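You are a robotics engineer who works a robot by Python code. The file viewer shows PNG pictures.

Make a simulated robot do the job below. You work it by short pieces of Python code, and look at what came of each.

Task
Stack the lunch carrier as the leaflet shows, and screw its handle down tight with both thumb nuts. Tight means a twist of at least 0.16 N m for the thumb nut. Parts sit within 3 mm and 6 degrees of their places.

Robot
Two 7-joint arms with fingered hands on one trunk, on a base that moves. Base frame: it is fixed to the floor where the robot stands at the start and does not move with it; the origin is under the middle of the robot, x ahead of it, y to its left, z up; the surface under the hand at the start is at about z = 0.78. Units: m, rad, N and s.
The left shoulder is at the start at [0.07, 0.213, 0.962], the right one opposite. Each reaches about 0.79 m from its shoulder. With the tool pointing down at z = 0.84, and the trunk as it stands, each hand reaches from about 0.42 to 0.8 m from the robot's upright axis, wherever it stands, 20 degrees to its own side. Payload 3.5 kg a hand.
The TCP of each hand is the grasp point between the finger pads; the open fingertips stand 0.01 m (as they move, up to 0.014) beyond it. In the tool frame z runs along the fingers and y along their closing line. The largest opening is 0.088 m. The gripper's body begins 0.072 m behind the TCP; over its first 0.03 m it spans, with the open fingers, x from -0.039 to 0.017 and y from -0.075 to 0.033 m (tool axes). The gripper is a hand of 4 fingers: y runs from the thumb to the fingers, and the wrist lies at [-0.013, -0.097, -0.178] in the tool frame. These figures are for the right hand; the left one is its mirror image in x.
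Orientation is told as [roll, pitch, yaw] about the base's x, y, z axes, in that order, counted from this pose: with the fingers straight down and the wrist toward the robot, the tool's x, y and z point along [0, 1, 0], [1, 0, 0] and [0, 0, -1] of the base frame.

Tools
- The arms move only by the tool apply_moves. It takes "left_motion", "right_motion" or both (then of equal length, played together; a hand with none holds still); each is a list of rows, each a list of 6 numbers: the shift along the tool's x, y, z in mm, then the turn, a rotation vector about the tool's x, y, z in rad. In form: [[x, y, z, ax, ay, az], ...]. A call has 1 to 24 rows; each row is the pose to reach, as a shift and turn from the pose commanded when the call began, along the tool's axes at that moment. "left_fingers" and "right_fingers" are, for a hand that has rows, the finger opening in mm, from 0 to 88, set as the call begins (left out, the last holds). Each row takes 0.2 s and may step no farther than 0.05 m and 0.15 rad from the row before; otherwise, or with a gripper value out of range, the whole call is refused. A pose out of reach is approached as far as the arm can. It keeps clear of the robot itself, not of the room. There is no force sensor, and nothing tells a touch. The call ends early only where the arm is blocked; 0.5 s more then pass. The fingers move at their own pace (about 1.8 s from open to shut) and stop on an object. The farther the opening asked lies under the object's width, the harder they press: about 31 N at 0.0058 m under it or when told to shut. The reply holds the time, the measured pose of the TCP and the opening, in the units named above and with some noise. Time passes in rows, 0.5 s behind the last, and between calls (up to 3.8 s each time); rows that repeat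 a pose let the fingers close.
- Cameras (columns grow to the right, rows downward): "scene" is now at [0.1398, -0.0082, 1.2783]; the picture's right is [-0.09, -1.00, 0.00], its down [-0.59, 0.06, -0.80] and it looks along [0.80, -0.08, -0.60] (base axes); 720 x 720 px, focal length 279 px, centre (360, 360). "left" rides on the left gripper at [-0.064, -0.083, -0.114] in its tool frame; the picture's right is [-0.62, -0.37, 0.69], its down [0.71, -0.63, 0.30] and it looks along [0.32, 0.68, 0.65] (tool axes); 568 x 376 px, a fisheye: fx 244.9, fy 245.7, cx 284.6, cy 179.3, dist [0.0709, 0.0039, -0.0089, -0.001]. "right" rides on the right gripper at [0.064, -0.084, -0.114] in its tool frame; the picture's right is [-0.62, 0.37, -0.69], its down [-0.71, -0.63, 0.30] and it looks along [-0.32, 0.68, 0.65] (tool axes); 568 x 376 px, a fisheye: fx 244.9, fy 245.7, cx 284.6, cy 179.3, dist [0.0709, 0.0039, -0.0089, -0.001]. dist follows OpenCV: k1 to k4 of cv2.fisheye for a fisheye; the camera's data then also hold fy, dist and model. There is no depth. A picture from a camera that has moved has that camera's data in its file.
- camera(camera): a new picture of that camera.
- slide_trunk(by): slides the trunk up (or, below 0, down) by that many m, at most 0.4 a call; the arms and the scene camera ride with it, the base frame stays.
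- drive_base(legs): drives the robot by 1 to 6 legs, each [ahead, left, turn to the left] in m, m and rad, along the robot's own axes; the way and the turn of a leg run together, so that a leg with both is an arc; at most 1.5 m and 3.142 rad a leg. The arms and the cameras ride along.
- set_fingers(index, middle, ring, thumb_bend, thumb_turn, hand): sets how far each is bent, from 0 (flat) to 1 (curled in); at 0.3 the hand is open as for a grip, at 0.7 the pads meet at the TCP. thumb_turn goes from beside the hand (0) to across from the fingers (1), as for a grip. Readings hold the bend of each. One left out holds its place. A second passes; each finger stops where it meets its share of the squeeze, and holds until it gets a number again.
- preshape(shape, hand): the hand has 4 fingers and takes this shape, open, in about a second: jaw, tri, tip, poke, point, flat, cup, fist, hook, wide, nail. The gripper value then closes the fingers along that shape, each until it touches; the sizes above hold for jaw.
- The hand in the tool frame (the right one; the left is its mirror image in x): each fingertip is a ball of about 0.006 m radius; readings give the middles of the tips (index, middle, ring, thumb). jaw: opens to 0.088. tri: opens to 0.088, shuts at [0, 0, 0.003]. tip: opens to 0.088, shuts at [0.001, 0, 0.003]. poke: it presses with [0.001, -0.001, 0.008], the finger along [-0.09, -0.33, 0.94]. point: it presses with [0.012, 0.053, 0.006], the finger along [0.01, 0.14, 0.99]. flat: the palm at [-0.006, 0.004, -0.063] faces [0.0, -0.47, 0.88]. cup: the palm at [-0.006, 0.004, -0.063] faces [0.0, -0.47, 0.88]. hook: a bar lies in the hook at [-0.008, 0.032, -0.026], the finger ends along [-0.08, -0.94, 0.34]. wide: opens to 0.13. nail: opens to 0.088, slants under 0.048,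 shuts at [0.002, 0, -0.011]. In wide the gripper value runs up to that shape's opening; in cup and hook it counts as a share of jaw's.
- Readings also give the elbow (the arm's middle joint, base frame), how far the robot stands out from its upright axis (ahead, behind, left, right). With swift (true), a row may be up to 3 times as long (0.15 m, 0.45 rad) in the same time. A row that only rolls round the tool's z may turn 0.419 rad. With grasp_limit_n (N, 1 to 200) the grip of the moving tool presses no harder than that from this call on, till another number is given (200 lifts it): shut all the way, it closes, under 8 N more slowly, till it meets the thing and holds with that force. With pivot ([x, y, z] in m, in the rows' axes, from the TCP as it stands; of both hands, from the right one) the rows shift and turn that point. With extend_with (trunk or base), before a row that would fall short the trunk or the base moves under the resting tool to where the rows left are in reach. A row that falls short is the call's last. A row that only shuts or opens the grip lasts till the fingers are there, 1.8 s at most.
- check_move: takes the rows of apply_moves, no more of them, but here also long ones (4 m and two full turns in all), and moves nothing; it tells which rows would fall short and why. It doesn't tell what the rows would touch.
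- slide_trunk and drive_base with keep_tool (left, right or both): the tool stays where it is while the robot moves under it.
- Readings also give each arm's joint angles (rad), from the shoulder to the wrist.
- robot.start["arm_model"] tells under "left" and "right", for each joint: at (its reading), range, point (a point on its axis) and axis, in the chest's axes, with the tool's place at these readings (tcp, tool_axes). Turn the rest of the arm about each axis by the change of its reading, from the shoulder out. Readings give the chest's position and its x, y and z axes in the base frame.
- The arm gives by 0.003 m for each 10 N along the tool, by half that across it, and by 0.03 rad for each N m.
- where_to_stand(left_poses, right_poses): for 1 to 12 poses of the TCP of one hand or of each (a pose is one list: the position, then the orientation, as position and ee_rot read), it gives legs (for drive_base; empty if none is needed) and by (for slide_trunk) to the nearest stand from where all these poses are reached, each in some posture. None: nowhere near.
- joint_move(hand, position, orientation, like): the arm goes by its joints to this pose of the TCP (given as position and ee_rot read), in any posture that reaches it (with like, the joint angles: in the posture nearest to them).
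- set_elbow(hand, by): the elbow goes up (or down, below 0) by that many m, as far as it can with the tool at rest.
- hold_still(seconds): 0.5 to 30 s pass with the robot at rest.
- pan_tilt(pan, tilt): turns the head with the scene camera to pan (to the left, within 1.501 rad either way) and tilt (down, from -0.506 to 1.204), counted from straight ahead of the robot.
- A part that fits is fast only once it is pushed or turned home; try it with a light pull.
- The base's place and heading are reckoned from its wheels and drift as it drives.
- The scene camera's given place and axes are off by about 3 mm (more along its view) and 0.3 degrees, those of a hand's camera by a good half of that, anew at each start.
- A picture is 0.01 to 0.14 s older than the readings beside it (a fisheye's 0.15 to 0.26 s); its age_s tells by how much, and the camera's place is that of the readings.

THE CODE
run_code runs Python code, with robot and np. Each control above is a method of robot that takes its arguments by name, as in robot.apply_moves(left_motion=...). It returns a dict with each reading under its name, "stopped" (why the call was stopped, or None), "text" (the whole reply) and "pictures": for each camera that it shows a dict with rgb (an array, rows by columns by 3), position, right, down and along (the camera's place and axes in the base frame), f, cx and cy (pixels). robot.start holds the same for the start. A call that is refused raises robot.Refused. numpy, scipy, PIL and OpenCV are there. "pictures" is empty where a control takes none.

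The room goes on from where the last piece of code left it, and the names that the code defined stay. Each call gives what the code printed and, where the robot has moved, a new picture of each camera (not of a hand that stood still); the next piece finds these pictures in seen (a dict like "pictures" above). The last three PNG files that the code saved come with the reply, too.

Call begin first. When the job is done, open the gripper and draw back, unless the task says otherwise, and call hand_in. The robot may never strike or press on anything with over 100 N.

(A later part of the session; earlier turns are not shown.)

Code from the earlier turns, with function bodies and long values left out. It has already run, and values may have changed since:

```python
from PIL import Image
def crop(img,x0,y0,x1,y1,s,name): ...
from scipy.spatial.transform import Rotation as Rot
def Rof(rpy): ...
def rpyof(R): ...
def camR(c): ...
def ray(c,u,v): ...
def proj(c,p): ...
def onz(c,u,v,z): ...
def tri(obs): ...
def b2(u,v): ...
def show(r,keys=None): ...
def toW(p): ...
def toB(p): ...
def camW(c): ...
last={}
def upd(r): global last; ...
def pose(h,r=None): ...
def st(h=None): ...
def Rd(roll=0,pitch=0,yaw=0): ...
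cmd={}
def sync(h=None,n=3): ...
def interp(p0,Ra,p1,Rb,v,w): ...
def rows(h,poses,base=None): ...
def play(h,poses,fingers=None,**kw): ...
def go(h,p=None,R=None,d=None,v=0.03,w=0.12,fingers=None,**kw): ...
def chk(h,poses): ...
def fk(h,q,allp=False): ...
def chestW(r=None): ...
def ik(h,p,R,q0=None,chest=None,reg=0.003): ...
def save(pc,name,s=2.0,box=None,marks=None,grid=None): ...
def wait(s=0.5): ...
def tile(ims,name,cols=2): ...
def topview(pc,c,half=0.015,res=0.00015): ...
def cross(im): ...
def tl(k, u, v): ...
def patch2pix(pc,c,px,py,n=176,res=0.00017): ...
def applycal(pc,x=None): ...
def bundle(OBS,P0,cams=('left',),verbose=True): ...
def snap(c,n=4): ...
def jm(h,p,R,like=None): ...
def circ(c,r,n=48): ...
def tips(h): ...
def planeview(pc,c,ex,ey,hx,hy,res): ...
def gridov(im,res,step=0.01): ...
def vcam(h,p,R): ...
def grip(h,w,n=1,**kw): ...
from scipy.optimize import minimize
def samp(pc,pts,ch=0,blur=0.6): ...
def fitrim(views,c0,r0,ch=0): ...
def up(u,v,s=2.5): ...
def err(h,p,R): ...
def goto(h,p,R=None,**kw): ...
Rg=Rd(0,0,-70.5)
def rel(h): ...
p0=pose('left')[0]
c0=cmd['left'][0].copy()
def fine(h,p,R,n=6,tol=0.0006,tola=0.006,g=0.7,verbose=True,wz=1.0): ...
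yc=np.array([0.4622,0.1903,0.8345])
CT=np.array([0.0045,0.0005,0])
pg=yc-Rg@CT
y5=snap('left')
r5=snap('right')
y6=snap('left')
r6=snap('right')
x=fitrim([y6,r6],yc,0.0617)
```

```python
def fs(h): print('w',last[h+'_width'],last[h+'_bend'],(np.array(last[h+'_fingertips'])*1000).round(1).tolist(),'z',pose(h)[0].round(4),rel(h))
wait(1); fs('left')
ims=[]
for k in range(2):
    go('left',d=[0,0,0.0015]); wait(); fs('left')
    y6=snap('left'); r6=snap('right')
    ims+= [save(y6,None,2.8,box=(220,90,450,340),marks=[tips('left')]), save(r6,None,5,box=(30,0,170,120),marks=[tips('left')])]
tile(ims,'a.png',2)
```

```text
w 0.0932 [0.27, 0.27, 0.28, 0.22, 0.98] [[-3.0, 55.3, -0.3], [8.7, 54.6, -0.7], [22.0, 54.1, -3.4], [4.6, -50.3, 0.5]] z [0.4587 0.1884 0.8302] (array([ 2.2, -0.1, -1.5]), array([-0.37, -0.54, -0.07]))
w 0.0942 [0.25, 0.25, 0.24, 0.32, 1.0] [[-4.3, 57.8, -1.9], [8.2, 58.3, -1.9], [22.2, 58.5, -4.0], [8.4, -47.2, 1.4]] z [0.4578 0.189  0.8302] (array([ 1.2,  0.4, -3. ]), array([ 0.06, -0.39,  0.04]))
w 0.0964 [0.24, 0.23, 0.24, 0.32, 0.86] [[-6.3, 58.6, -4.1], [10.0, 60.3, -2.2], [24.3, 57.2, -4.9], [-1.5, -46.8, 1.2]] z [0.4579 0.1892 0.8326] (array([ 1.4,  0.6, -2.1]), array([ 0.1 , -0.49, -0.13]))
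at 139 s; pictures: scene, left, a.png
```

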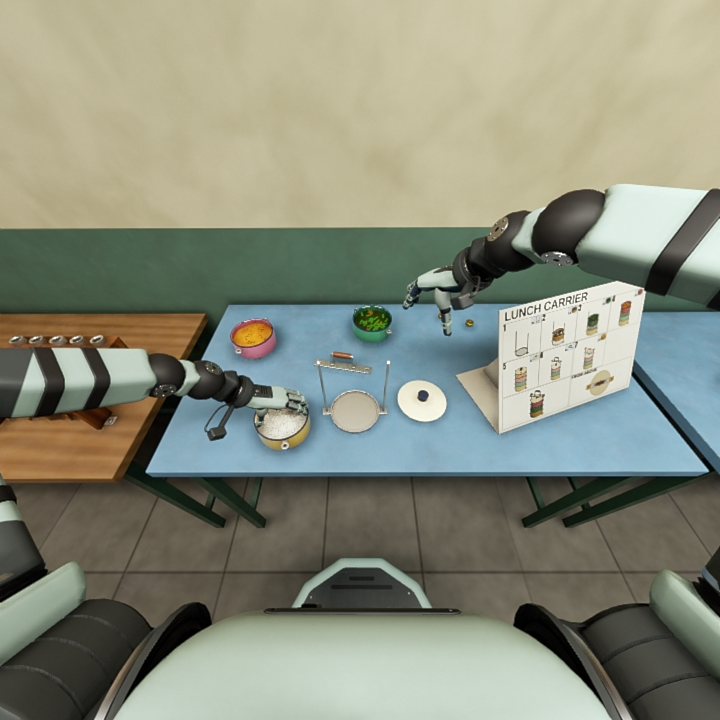

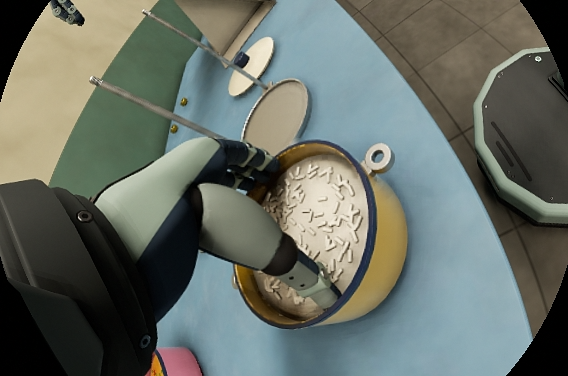

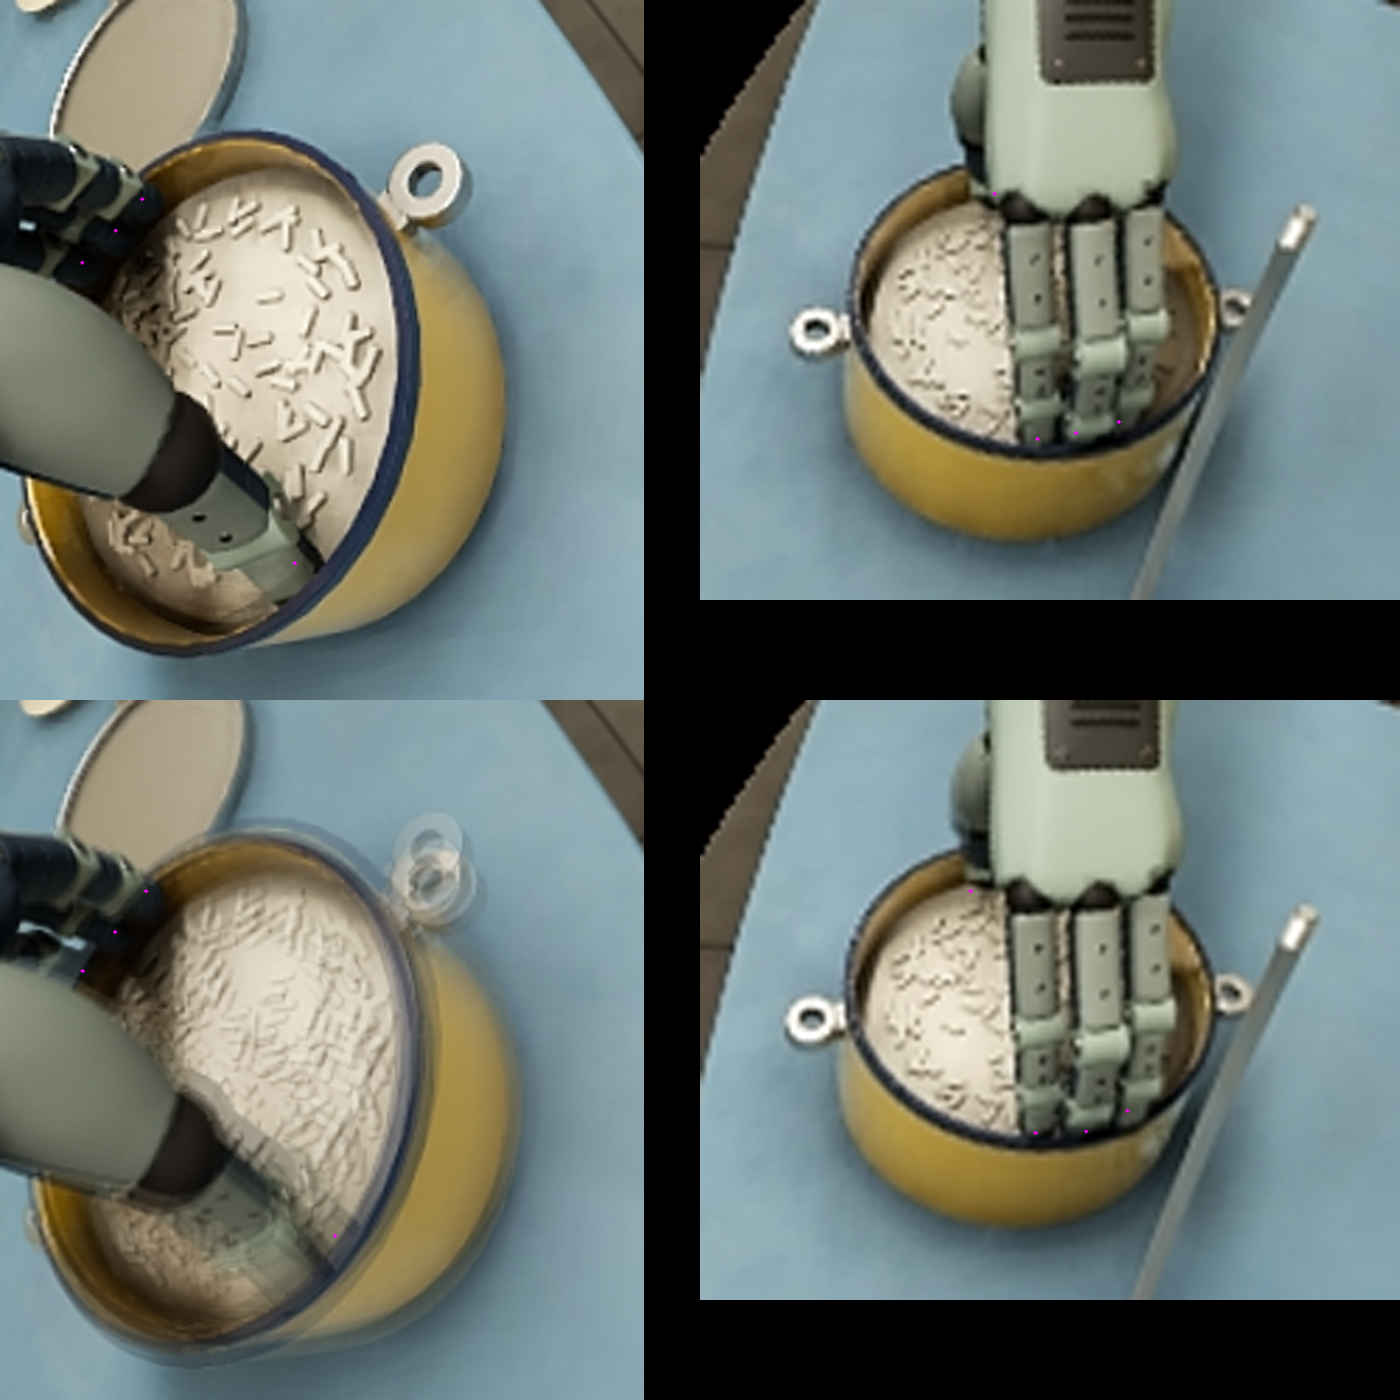

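```python
grip('left',72,2); wait(); fs('left')
go('left',d=[0,0,0.035],v=0.01); wait(); fs('left')
y7=snap('left'); r7=snap('right')
x=fitrim([y7,r7],yc,0.0617); print(x)
save(y7,'a.png',2,marks=[circ(x[:3],x[3]),tips('left')]);
```

```text
w 0.0964 [0.25, 0.26, 0.23, 0.3, 1.0] [[-5.1, 58.5, -2.4], [8.8, 56.2, -2.0], [23.0, 59.3, -4.9], [1.1, -53.1, -0.3]] z [0.4584 0.1882 0.8368] (array([ 1.8, -0.4,  2.1]), array([-0.89, -0.78,  0.16]))
w 0.1058 [0.25, 0.24, 0.23, 0.0, 1.0] [[-5.1, 58.5, -2.4], [8.6, 59.0, -1.9], [23.0, 59.3, -4.9], [0.1, -58.9, -4.3]] z [0.4589 0.1909 0.8673] (array([ 2.4,  2.3, -2.4]), array([ 0.24, -0.02,  0.16]))
[0.46   0.1889 0.8358 0.0656]
at 152 s; pictures: scene, left, a.png
```

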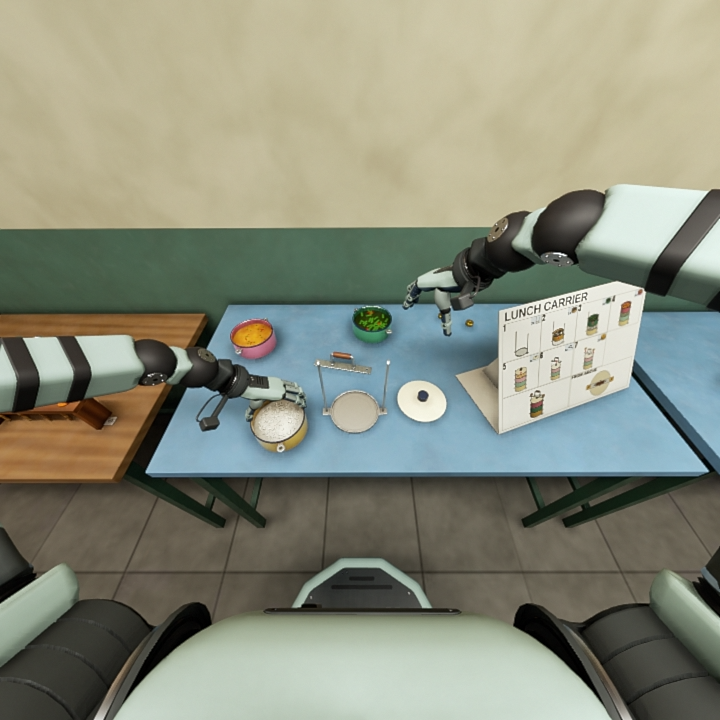

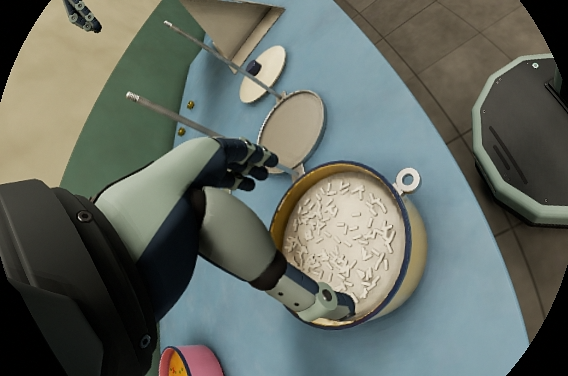

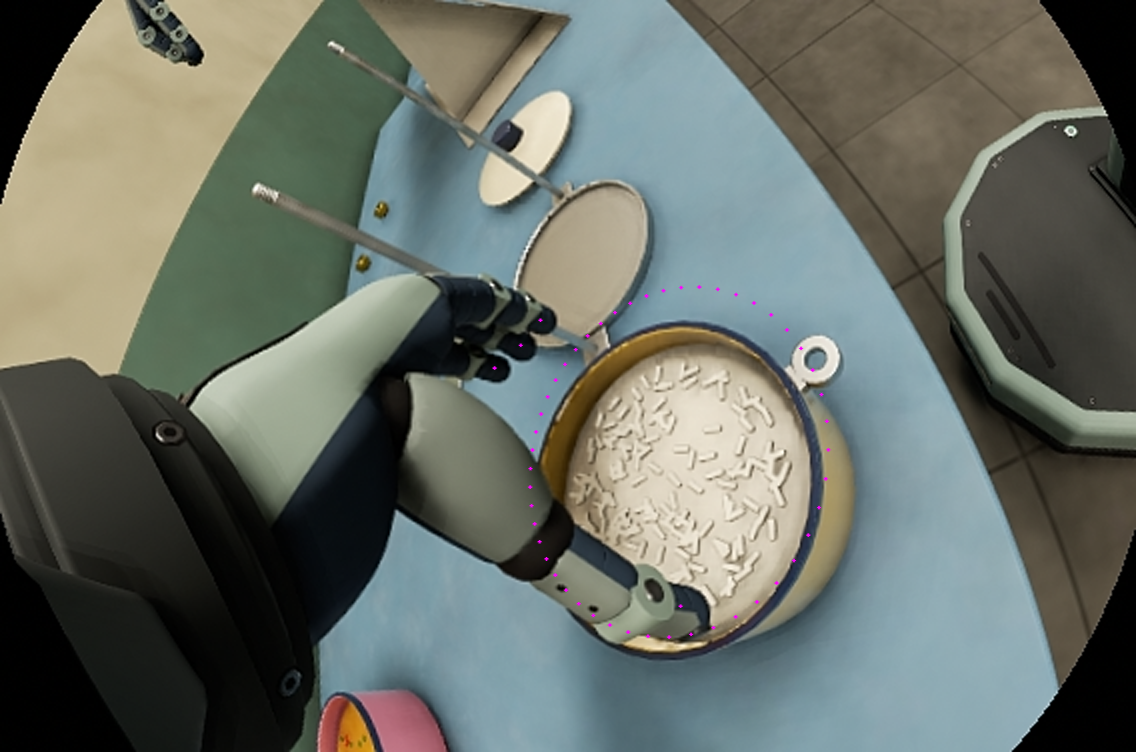

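```python
go('left',d=[0,0,0.02],v=0.01)
upd(robot.preshape(shape='jaw',hand='left')); fs('left')
grip('left',22); wait(); fs('left')
Rg=Rd(0,-10,-70.5)
go('left',[0.442,0.256,0.885],Rg,v=0.02); wait()
y7=snap('left'); r7=snap('right')
def fitrim(views,c0,r0=0.0617,ch=0,search=0.015,free=True):
    def f(x):
        t=0
        for v in views:
            a=samp(v,circ(x[:3],x[3],120),ch); b=samp(v,circ(x[:3],x[3]+0.0035,120),ch); c=samp(v,circ(x[:3],x[3]-0.0035,120),ch)
            t+=np.nansum(a-np.minimum(b,c))/120
        return t
    g=np.arange(-search,search+1e-9,0.0015)
    x0=min((np.r_[np.array(c0)+[a,b,0],r0] for a in g for b in g),key=f)
    k=4 if free else 2
    s=minimize(lambda y:f(np.r_[y,x0[k:]]),x0[:k],method='Nelder-Mead',options=dict(initial_simplex=np.vstack([x0[:k],x0[:k]+0.0007*np.eye(k)]),xatol=2e-5,fatol=1e-3))
    return np.r_[s.x,x0[k:]]
x=fitrim([y7,r7],[0.463,0.198,0.8345]); print(x,fitrim([y7],x[:3],free=False,search=0.002))
Image.fromarray(gridov(topview(y7,[x[0],x[1],0.8256],0.09,0.00018),0.00018)).save('b.png')
save(y7,'a.png',2,marks=[circ(x[:3],x[3]),tips('left')]);
```

```text
w 0.0804 [0.31, 0.3, 0.3, 0.35, 0.98] [[-5.2, 50.8, 2.5], [8.9, 50.3, 2.8], [23.1, 51.6, 0.3], [0.2, -50.3, 1.5]] z [0.4579 0.1897 0.8861] (array([ 1.4,  1.2, -3.6]), array([ 0.24, -0.02,  0.16]))
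w 0.0206 [0.6, 0.6, 0.6, 0.61, 1.0] [[-4.6, 16.6, 3.5], [8.7, 17.6, 2.8], [22.4, 17.4, 0.3], [0.0, -17.2, 2.8]] z [0.4579 0.1897 0.8862] (array([ 1.4,  1.2, -3.5]), array([ 0.24, -0.02,  0.16]))
[0.4643 0.1996 0.8332 0.0626] [0.4627 0.1999 0.8332 0.0617]
at 161 s; pictures: scene, left, b.png, a.png
```

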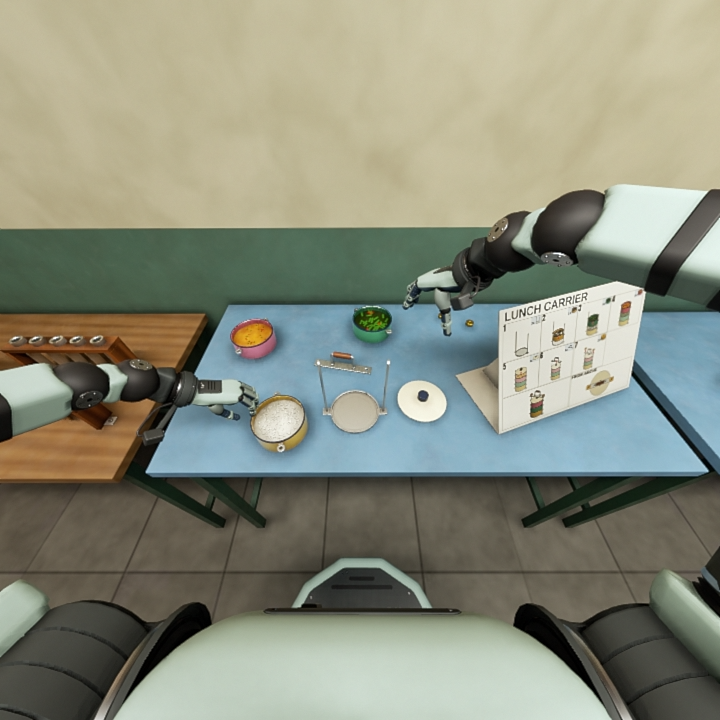

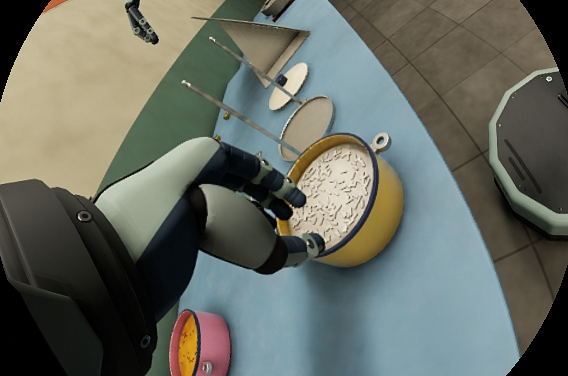

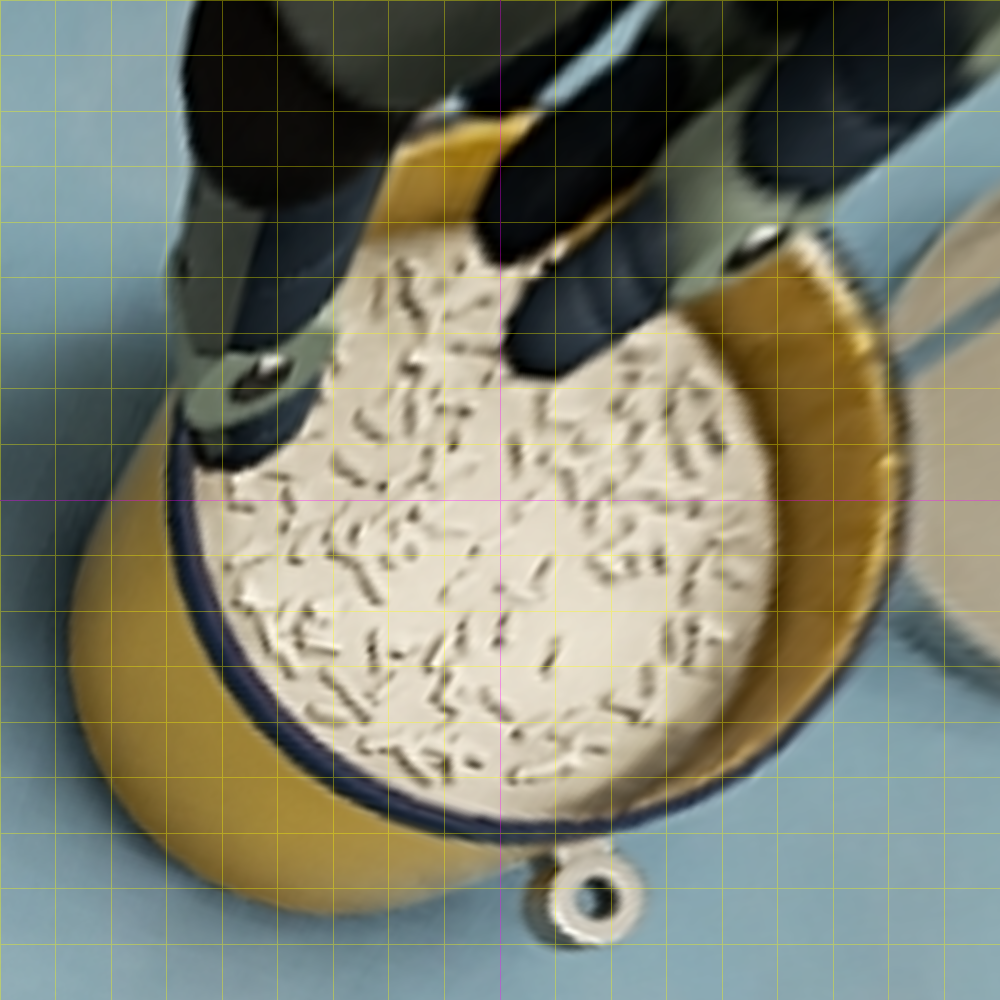

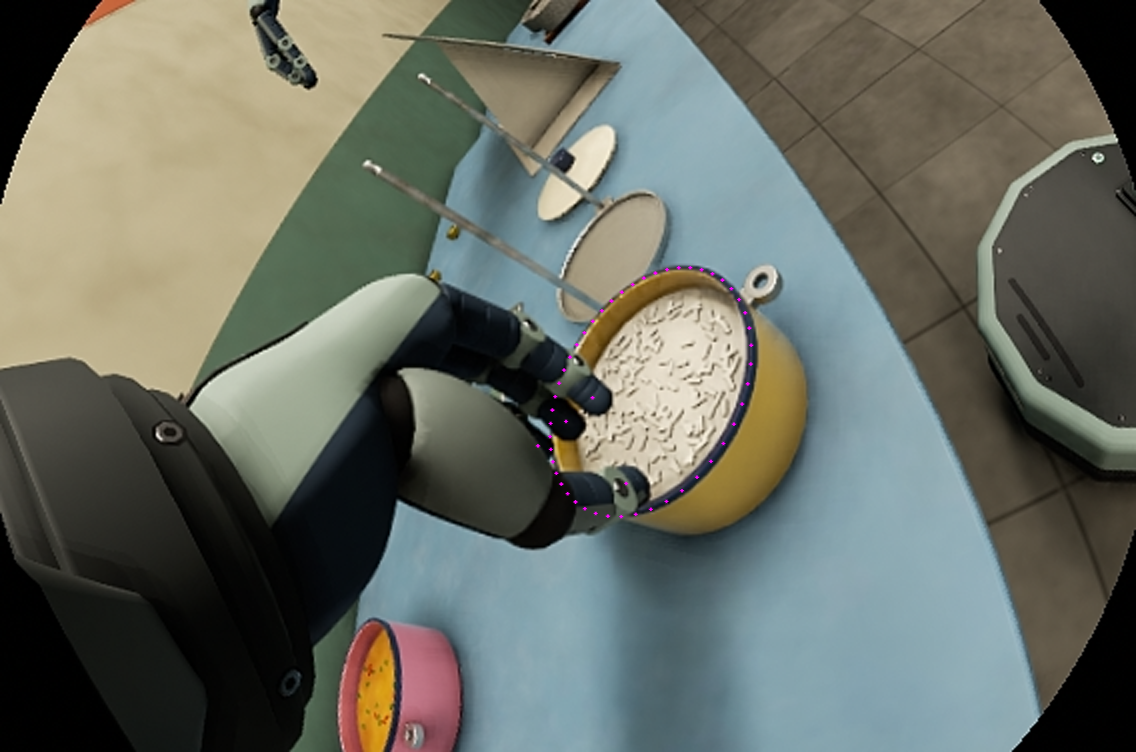

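```python
def unit(deg): return np.array([np.cos(np.radians(deg)),np.sin(np.radians(deg)),0])
yc=np.array([0.4632,0.1997,0.8345]); yaw=-76; Rg=Rd(0,-10,yaw)
pg=yc-0.061*unit(yaw)-0.003*Rg[:,0]; pg[2]=0.8315
goto('left',pg+[0,0,0.022],Rg,v=0.015)
go('left',d=[0,0,-0.021],v=0.005); fine('left',pg,Rg,n=3)
y8=snap('left'); fs('left')
grip('left',0,3); wait(); fs('left')
y9=snap('left'); r9=snap('right')
tile([save(y8,None,3,box=(200,90,430,330),marks=[circ(yc,0.0617)]),save(y9,None,3,box=(200,90,430,330),marks=[circ(yc,0.0617)]),save(r9,None,5,box=(30,0,170,120),marks=[circ(yc,0.0617)])],'a.png',2)
```

```text
fine left 2 err mm [-0.04  0.3  -0.4 ] deg [ 0.21  0.23 -0.06] bias mm [-1.2 -1.2  2.2]
fine left 2 err mm [ 0.13 -0.28  0.1 ] deg [-0.31 -0.31 -0.04] bias mm [-1.2 -1.2  2. ]
w 0.0206 [0.6, 0.6, 0.6, 0.61, 1.0] [[-4.6, 16.6, 3.5], [8.7, 17.6, 2.8], [22.4, 17.4, 0.3], [0.0, -17.2, 2.8]] z [0.4454 0.2584 0.8314] (array([ 1. ,  1.4, -2.1]), array([ 0.23, -0.08,  0.2 ]))
w 0.0001 [0.69, 0.7, 0.67, 0.71, 1.0] [[-4.7, 3.4, 4.0], [9.5, 4.6, 2.8], [22.7, 10.1, -0.3], [-0.1, -4.5, 1.4]] z [0.4454 0.2588 0.8311] (array([ 1.1,  1.8, -2.4]), array([0.2 , 0.03, 0.12]))
at 168 s; pictures: scene, left, a.png
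```

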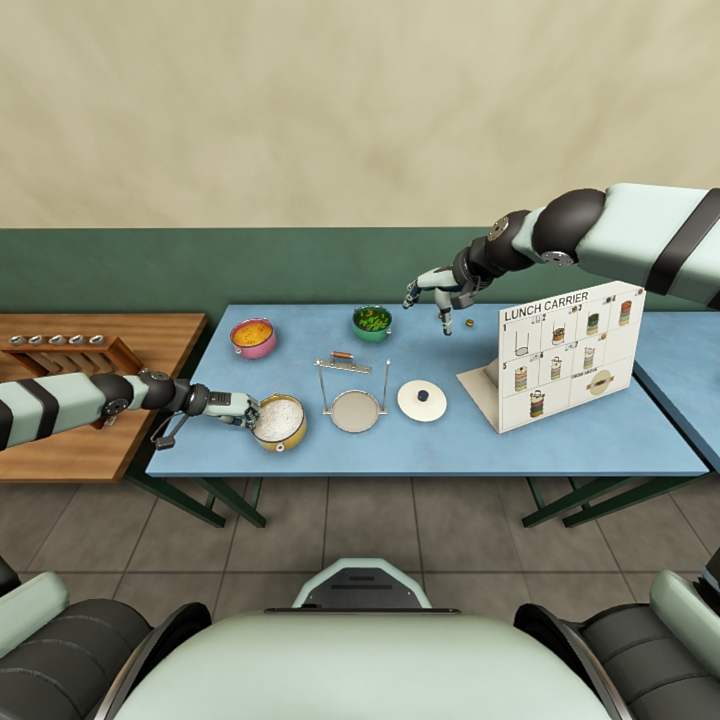

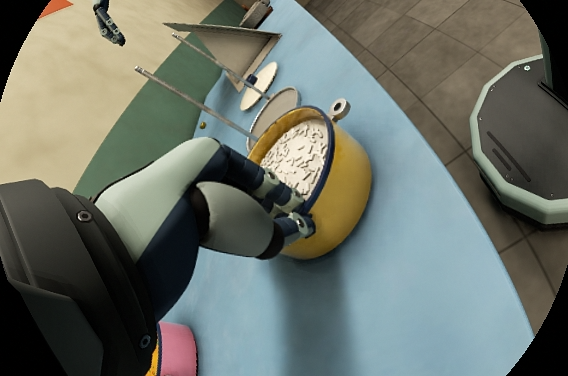

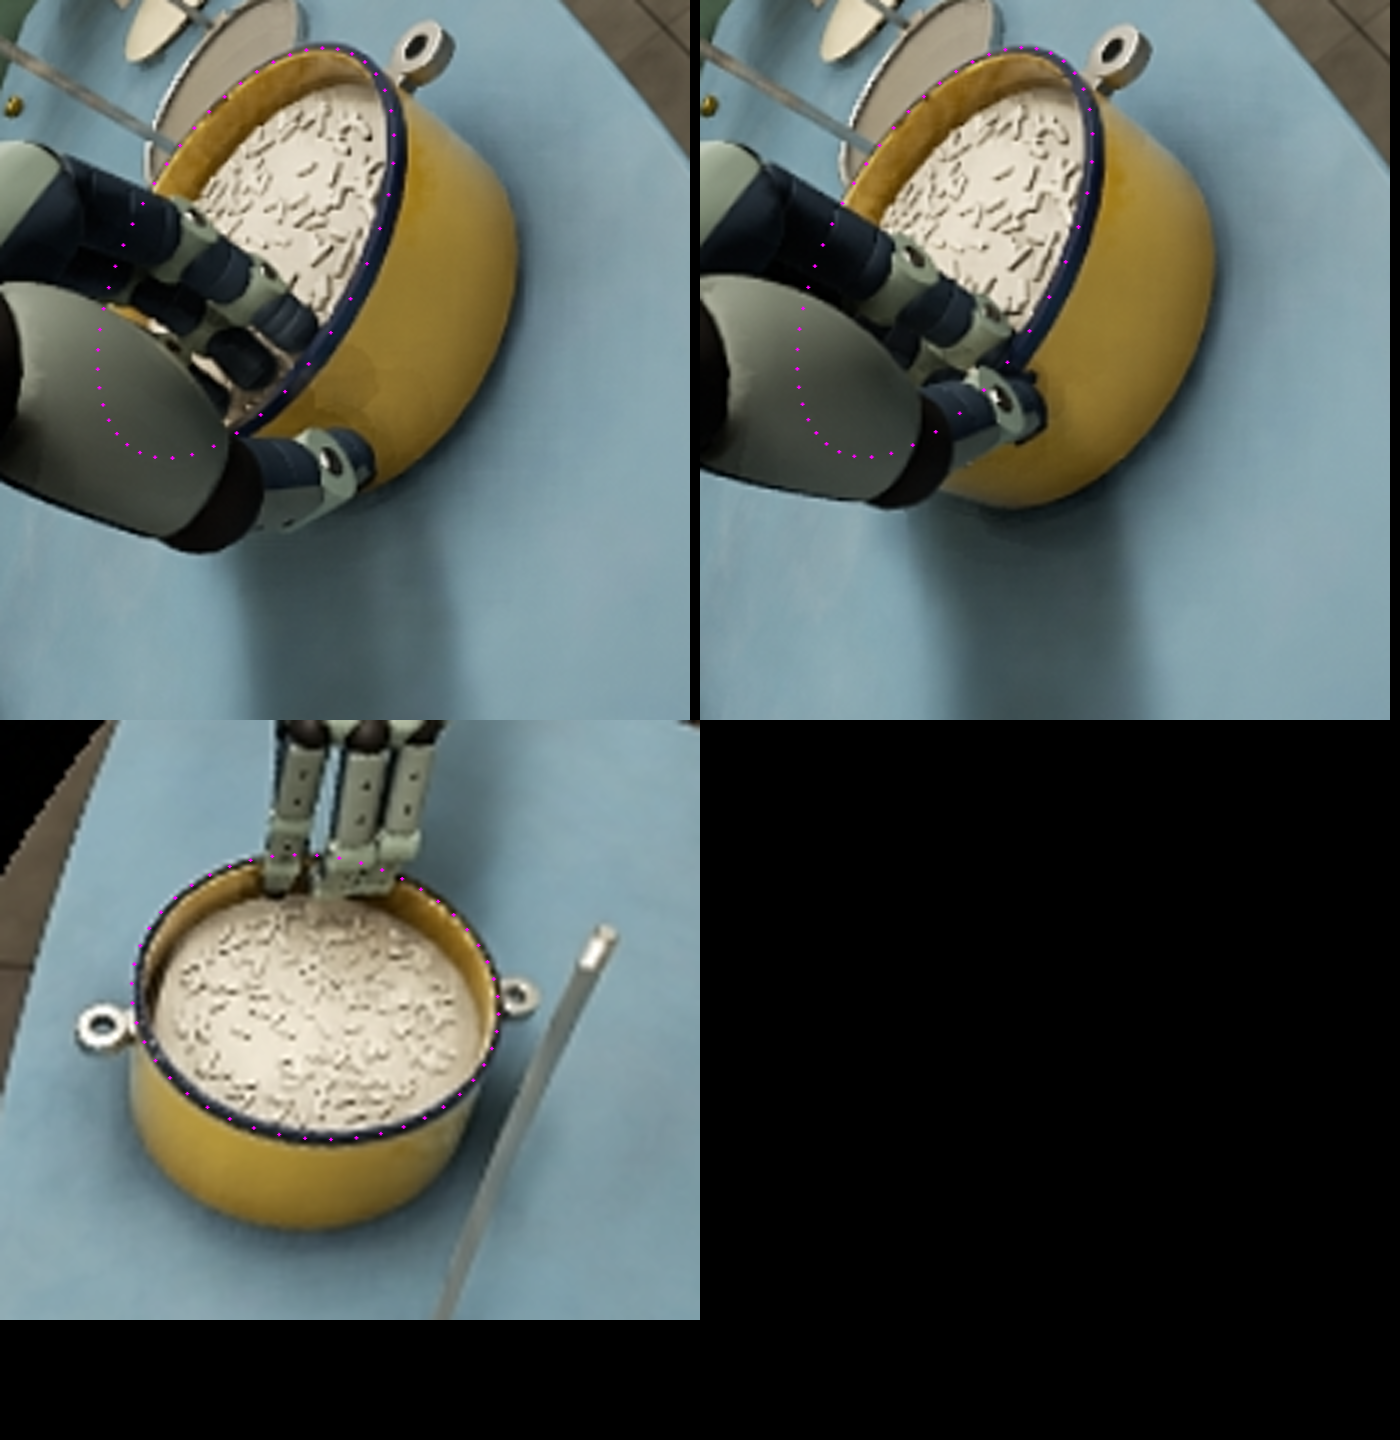

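```python
def circT(c,r,t,n=120):
    return np.array(c)+circ([0,0,0],r,n)@Rot.from_rotvec([t[0],t[1],0]).as_matrix().T
def handmask(pc):
    # pixels that are dull grey/green/black on the own hand are not used
    return None
def fitrimT(views,c0,t0=(0,0),r=0.0617,ch=0,search=0.0,tsearch=0.0,w=0.0035):
    def f(x):
        t=0
        for v in views:
            a=samp(v,circT(x[:3],r,x[3:]*15),ch); b=samp(v,circT(x[:3],r+w,x[3:]*15),ch); c=samp(v,circT(x[:3],r-w,x[3:]*15),ch)
            t+=np.nansum(np.clip(a-np.minimum(b,c),-60,10))/120
        return t
    rng=np.random.default_rng(0); x0=np.r_[c0,np.array(t0)/15]
    cand=[x0]+[x0+np.r_[rng.uniform(-1,1,3)*search,rng.uniform(-1,1,2)*tsearch/15] for _ in range(600 if search else 0)]
    cand=sorted(cand,key=f)[:4]
    ss=[minimize(f,c,method='Nelder-Mead',options=dict(initial_simplex=np.vstack([c,c+0.0008*np.eye(5)]),xatol=3e-5,fatol=1e-2)) for c in cand]
    s=min(ss,key=lambda s:s.fun)
    return s.x[:3],s.x[3:]*15,s.fun
print(fitrimT([y9,r9],yc,search=0.002,tsearch=0.03))
go('left',d=[0,0,0.012],v=0.003); wait(); fs('left')
y9=snap('left'); r9=snap('right')
c,t,f=fitrimT([y9,r9],yc+[0,0,0.008],search=0.005,tsearch=0.12); print(c,np.degrees(t),f)
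tile([save(y9,None,3,box=(200,90,430,330),marks=[circT(c,0.0617,t,48)]),save(r9,None,5,box=(30,0,170,120),marks=[circT(c,0.0617,t,48)])],'a.png',2)
```

```text
(array([0.4642, 0.1998, 0.8339]), array([-0.0172, -0.0091]), np.float64(-44.053688049316406))
w 0.0001 [0.68, 0.71, 0.69, 0.71, 1.0] [[-4.7, 4.9, 4.2], [7.5, 3.7, 2.8], [22.4, 8.0, 0.3], [-0.8, -3.7, 1.9]] z [0.4474 0.2604 0.8414] (array([ 3.1,  3.4, -4.1]), array([ 0.17, -0.09,  0.2 ]))
[0.4688 0.2014 0.8387] [ 4.4192 -0.5341] -40.035377502441406
at 170 s; pictures: scene, left, a.png
```

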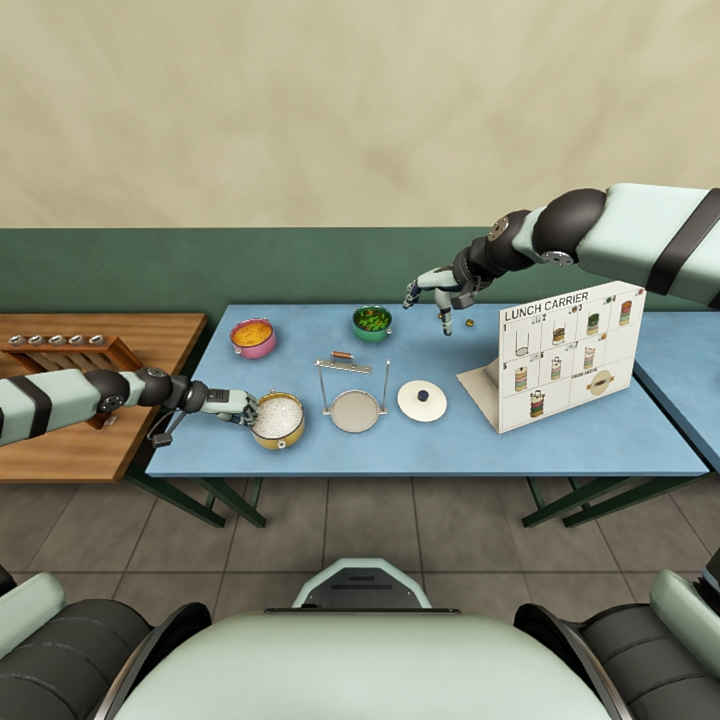

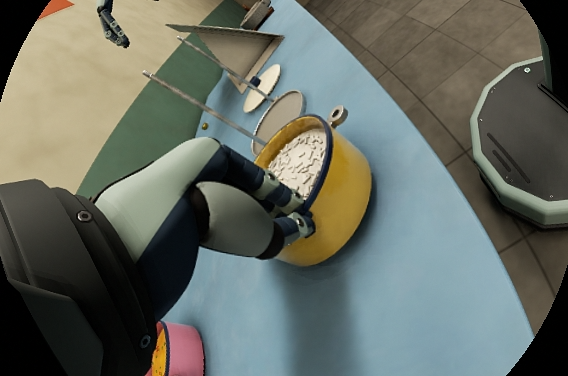

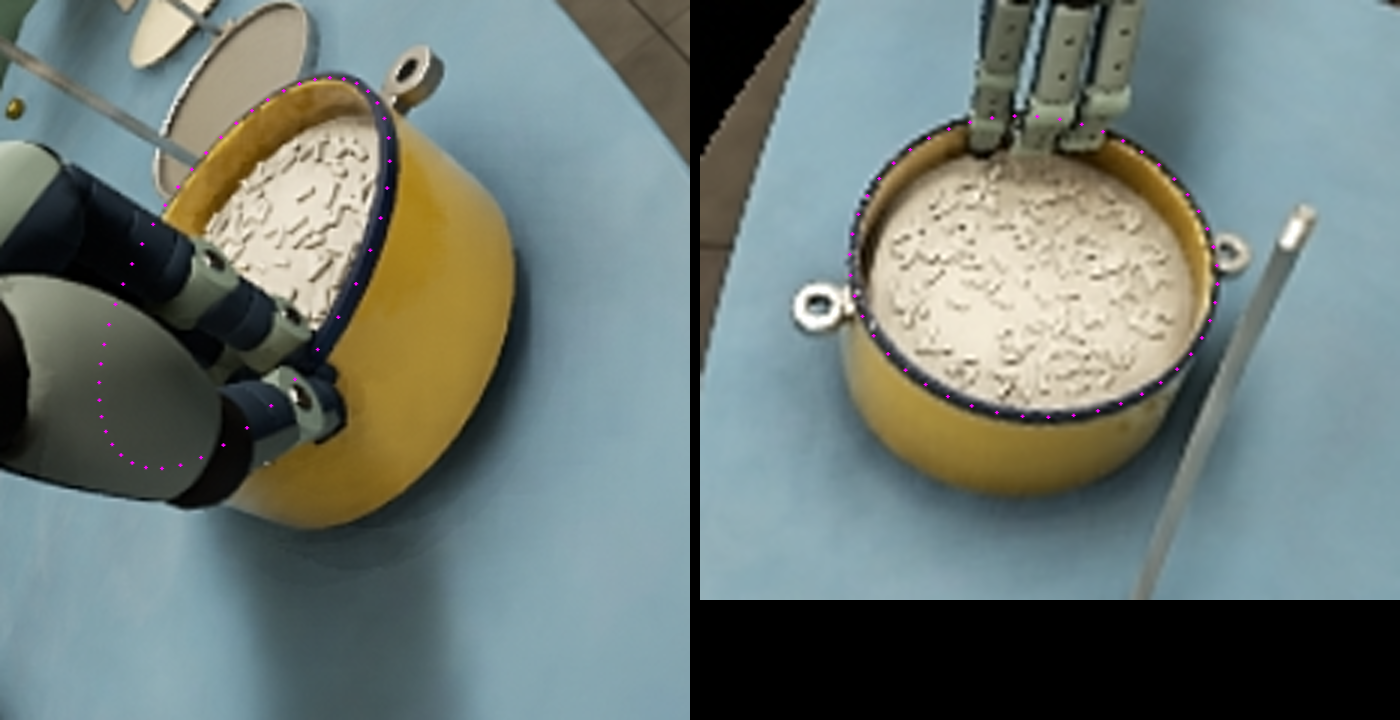

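```python
def rotabout(h,axis,deg,piv=None,d=(0,0,0),w=0.03):
    p0,Ra=cmd[h]; piv=p0 if piv is None else np.array(piv); n=int(max(1,np.ceil(abs(np.radians(deg))/w)))
    ps=[]
    for i in range(1,n+1):
        Q=Rot.from_rotvec(np.array(axis,float)*np.radians(deg)*i/n).as_matrix(); ps.append((piv+Q@(p0-piv)+np.array(d)*i/n,Q@Ra))
    return play(h,ps)
ims=[]
for k in range(2):
    rotabout('left',unit(yaw+90),-7); wait(); fs('left')
    y9=snap('left'); r9=snap('right')
    c,t,f=fitrimT([y9,r9],c,t,search=0.005,tsearch=0.12); print(c,np.degrees(t),f)
    ims+=[save(y9,None,3,box=(200,90,430,330),marks=[circT(c,0.0617,t,48)]),save(r9,None,5,box=(30,0,170,120),marks=[circT(c,0.0617,t,48)])]
tile(ims,'a.png',2)
```

```text
w 0.0001 [0.68, 0.71, 0.69, 0.71, 1.0] [[-4.6, 5.1, 3.3], [11.2, 4.3, 3.3], [23.9, 9.2, 0.2], [0.1, -3.2, 2.0]] z [0.4449 0.2579 0.8419] (array([ 0.5,  0.9, -3.6]), array([0.21, 0.05, 0.06]))
[0.4695 0.1993 0.8402] [3.4758 1.0139] -38.92609786987305
w 0.0001 [0.67, 0.71, 0.69, 0.71, 1.0] [[-4.6, 5.1, 3.3], [8.6, 4.9, 3.7], [23.9, 9.2, 0.2], [0.1, -3.2, 2.0]] z [0.4454 0.2584 0.8415] (array([ 1. ,  1.4, -4. ]), array([0.97, 0.08, 0.02]))
[0.471 0.204 0.837] [4.9642 2.5253] -29.317489624023438
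at 174 s; pictures: scene, left, a.png
```

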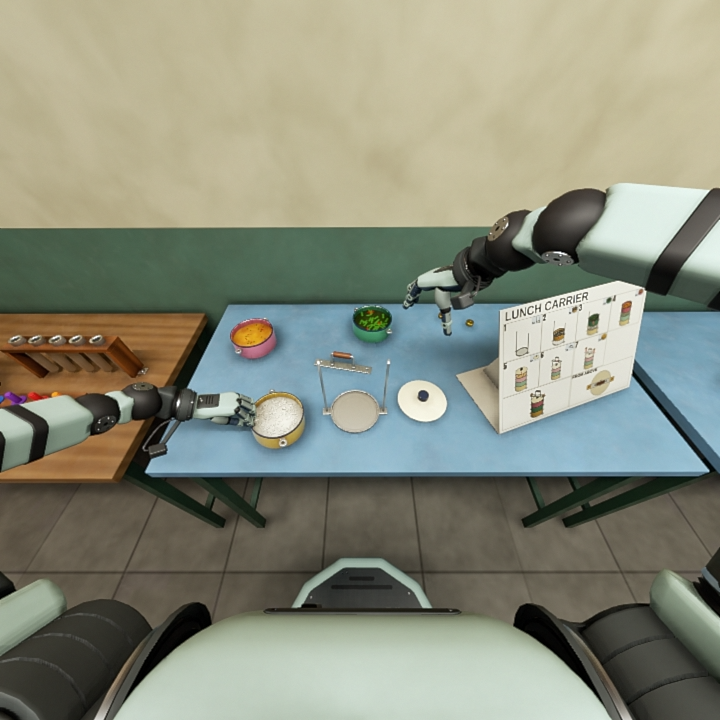

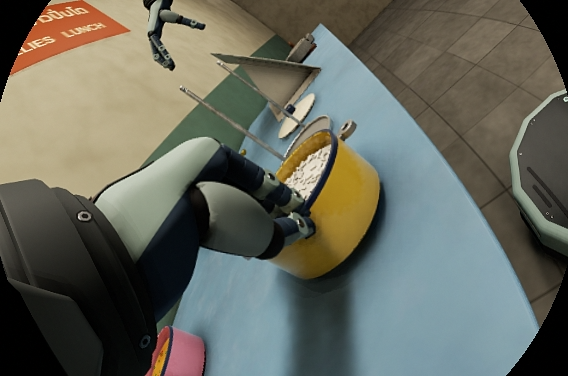

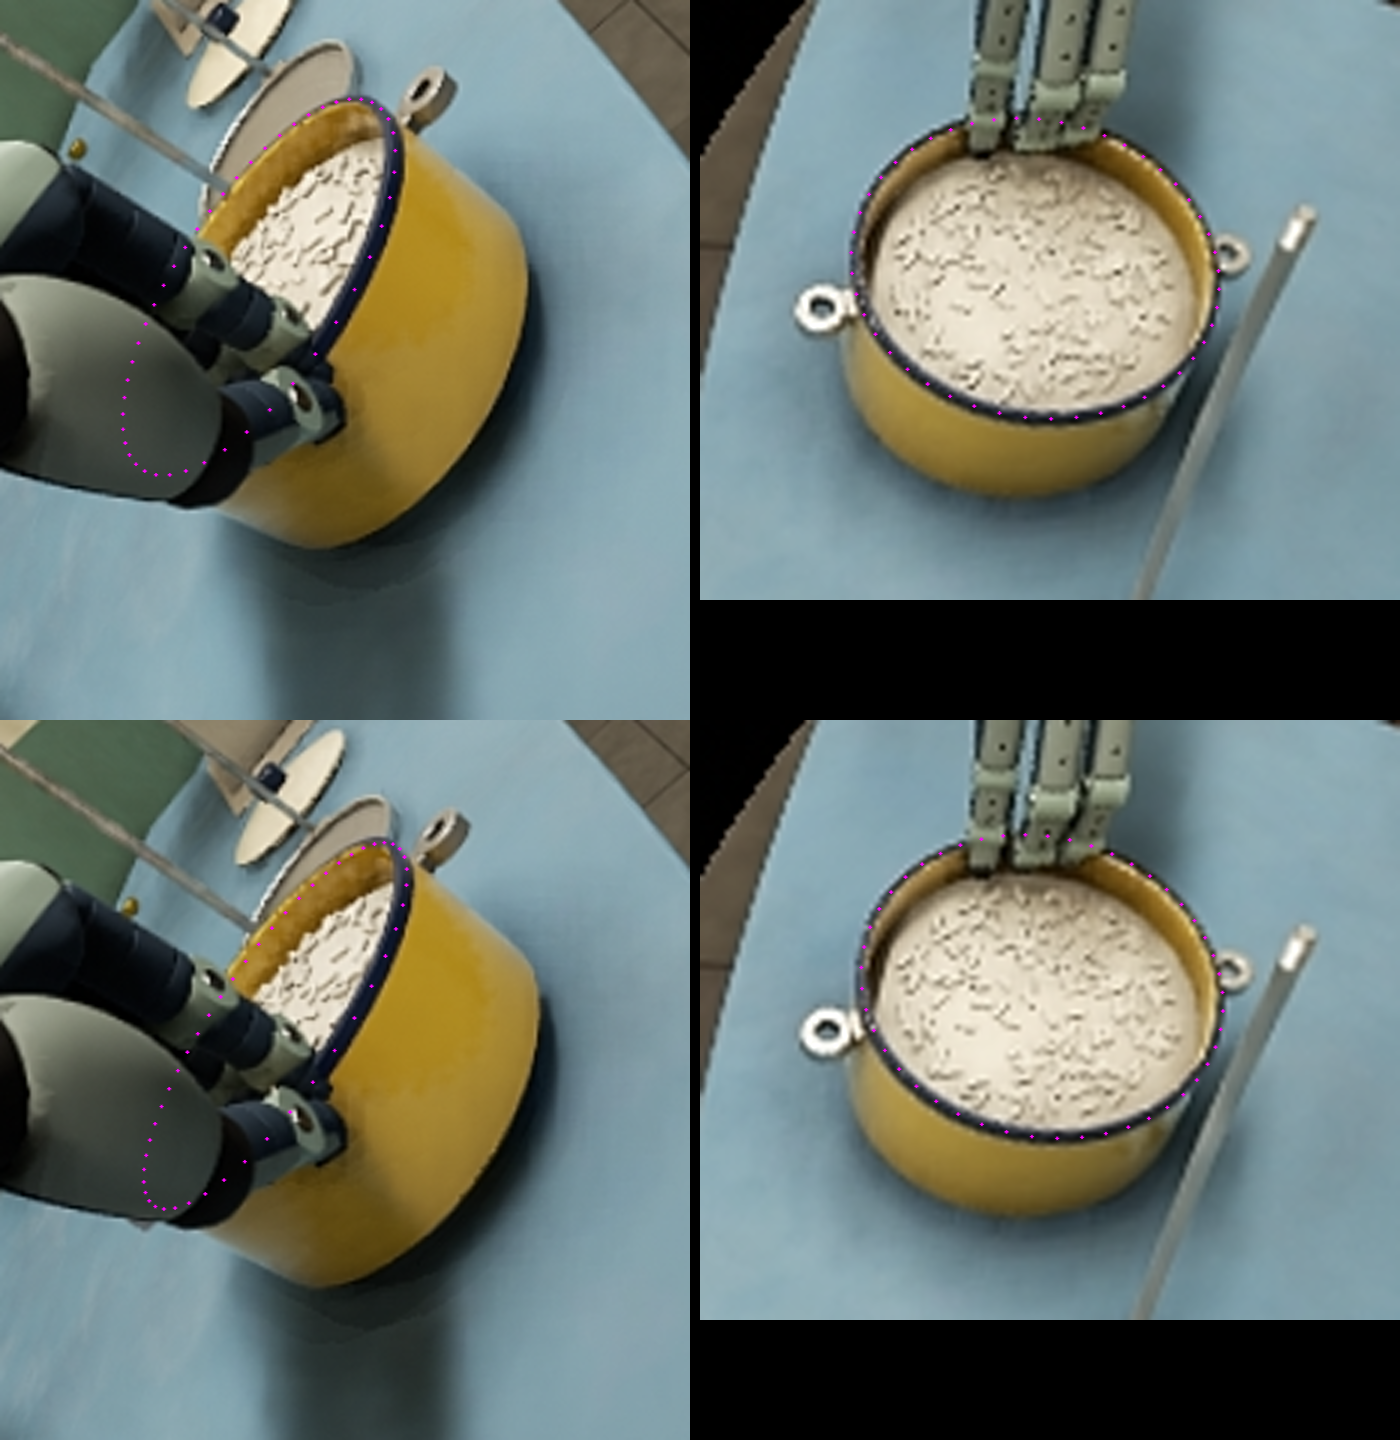

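```python
ims=[]
for k in range(2):
    rotabout('left',unit(yaw+90),-8); wait(); fs('left'); print(toW(last['left_elbow']),last['left_joint angles'])
    y9=snap('left'); r9=snap('right')
    ims+=[save(y9,None,3,box=(200,90,430,330)),save(r9,None,5,box=(30,0,170,120),marks=[circT(c,0.0617,t,48)])]
tile(ims,'a.png',2)
```

```text
w 0.0001 [0.67, 0.7, 0.69, 0.71, 1.0] [[-4.6, 5.1, 3.3], [8.6, 5.4, 3.6], [23.9, 9.2, 0.2], [0.9, -4.0, 2.3]] z [0.4454 0.2578 0.8418] (array([ 1. ,  0.8, -3.7]), array([0.36, 0.11, 0.06]))
[0.1949 0.4855 1.1302] [1.96, 1.197, 0.45, 1.679, -0.253, -0.853, -1.927]
w 0.0001 [0.67, 0.69, 0.69, 0.7, 1.0] [[-4.6, 5.1, 3.3], [13.3, 5.9, 4.1], [23.7, 7.7, 0.2], [2.6, -5.3, 1.9]] z [0.446  0.2588 0.8418] (array([ 1.6,  1.8, -3.7]), array([0.75, 0.08, 0.05]))
[0.1936 0.4877 1.1089] [1.735, 1.213, 0.597, 1.59, -0.463, -0.941, -1.841]
at 178 s; pictures: scene, left, a.png
```

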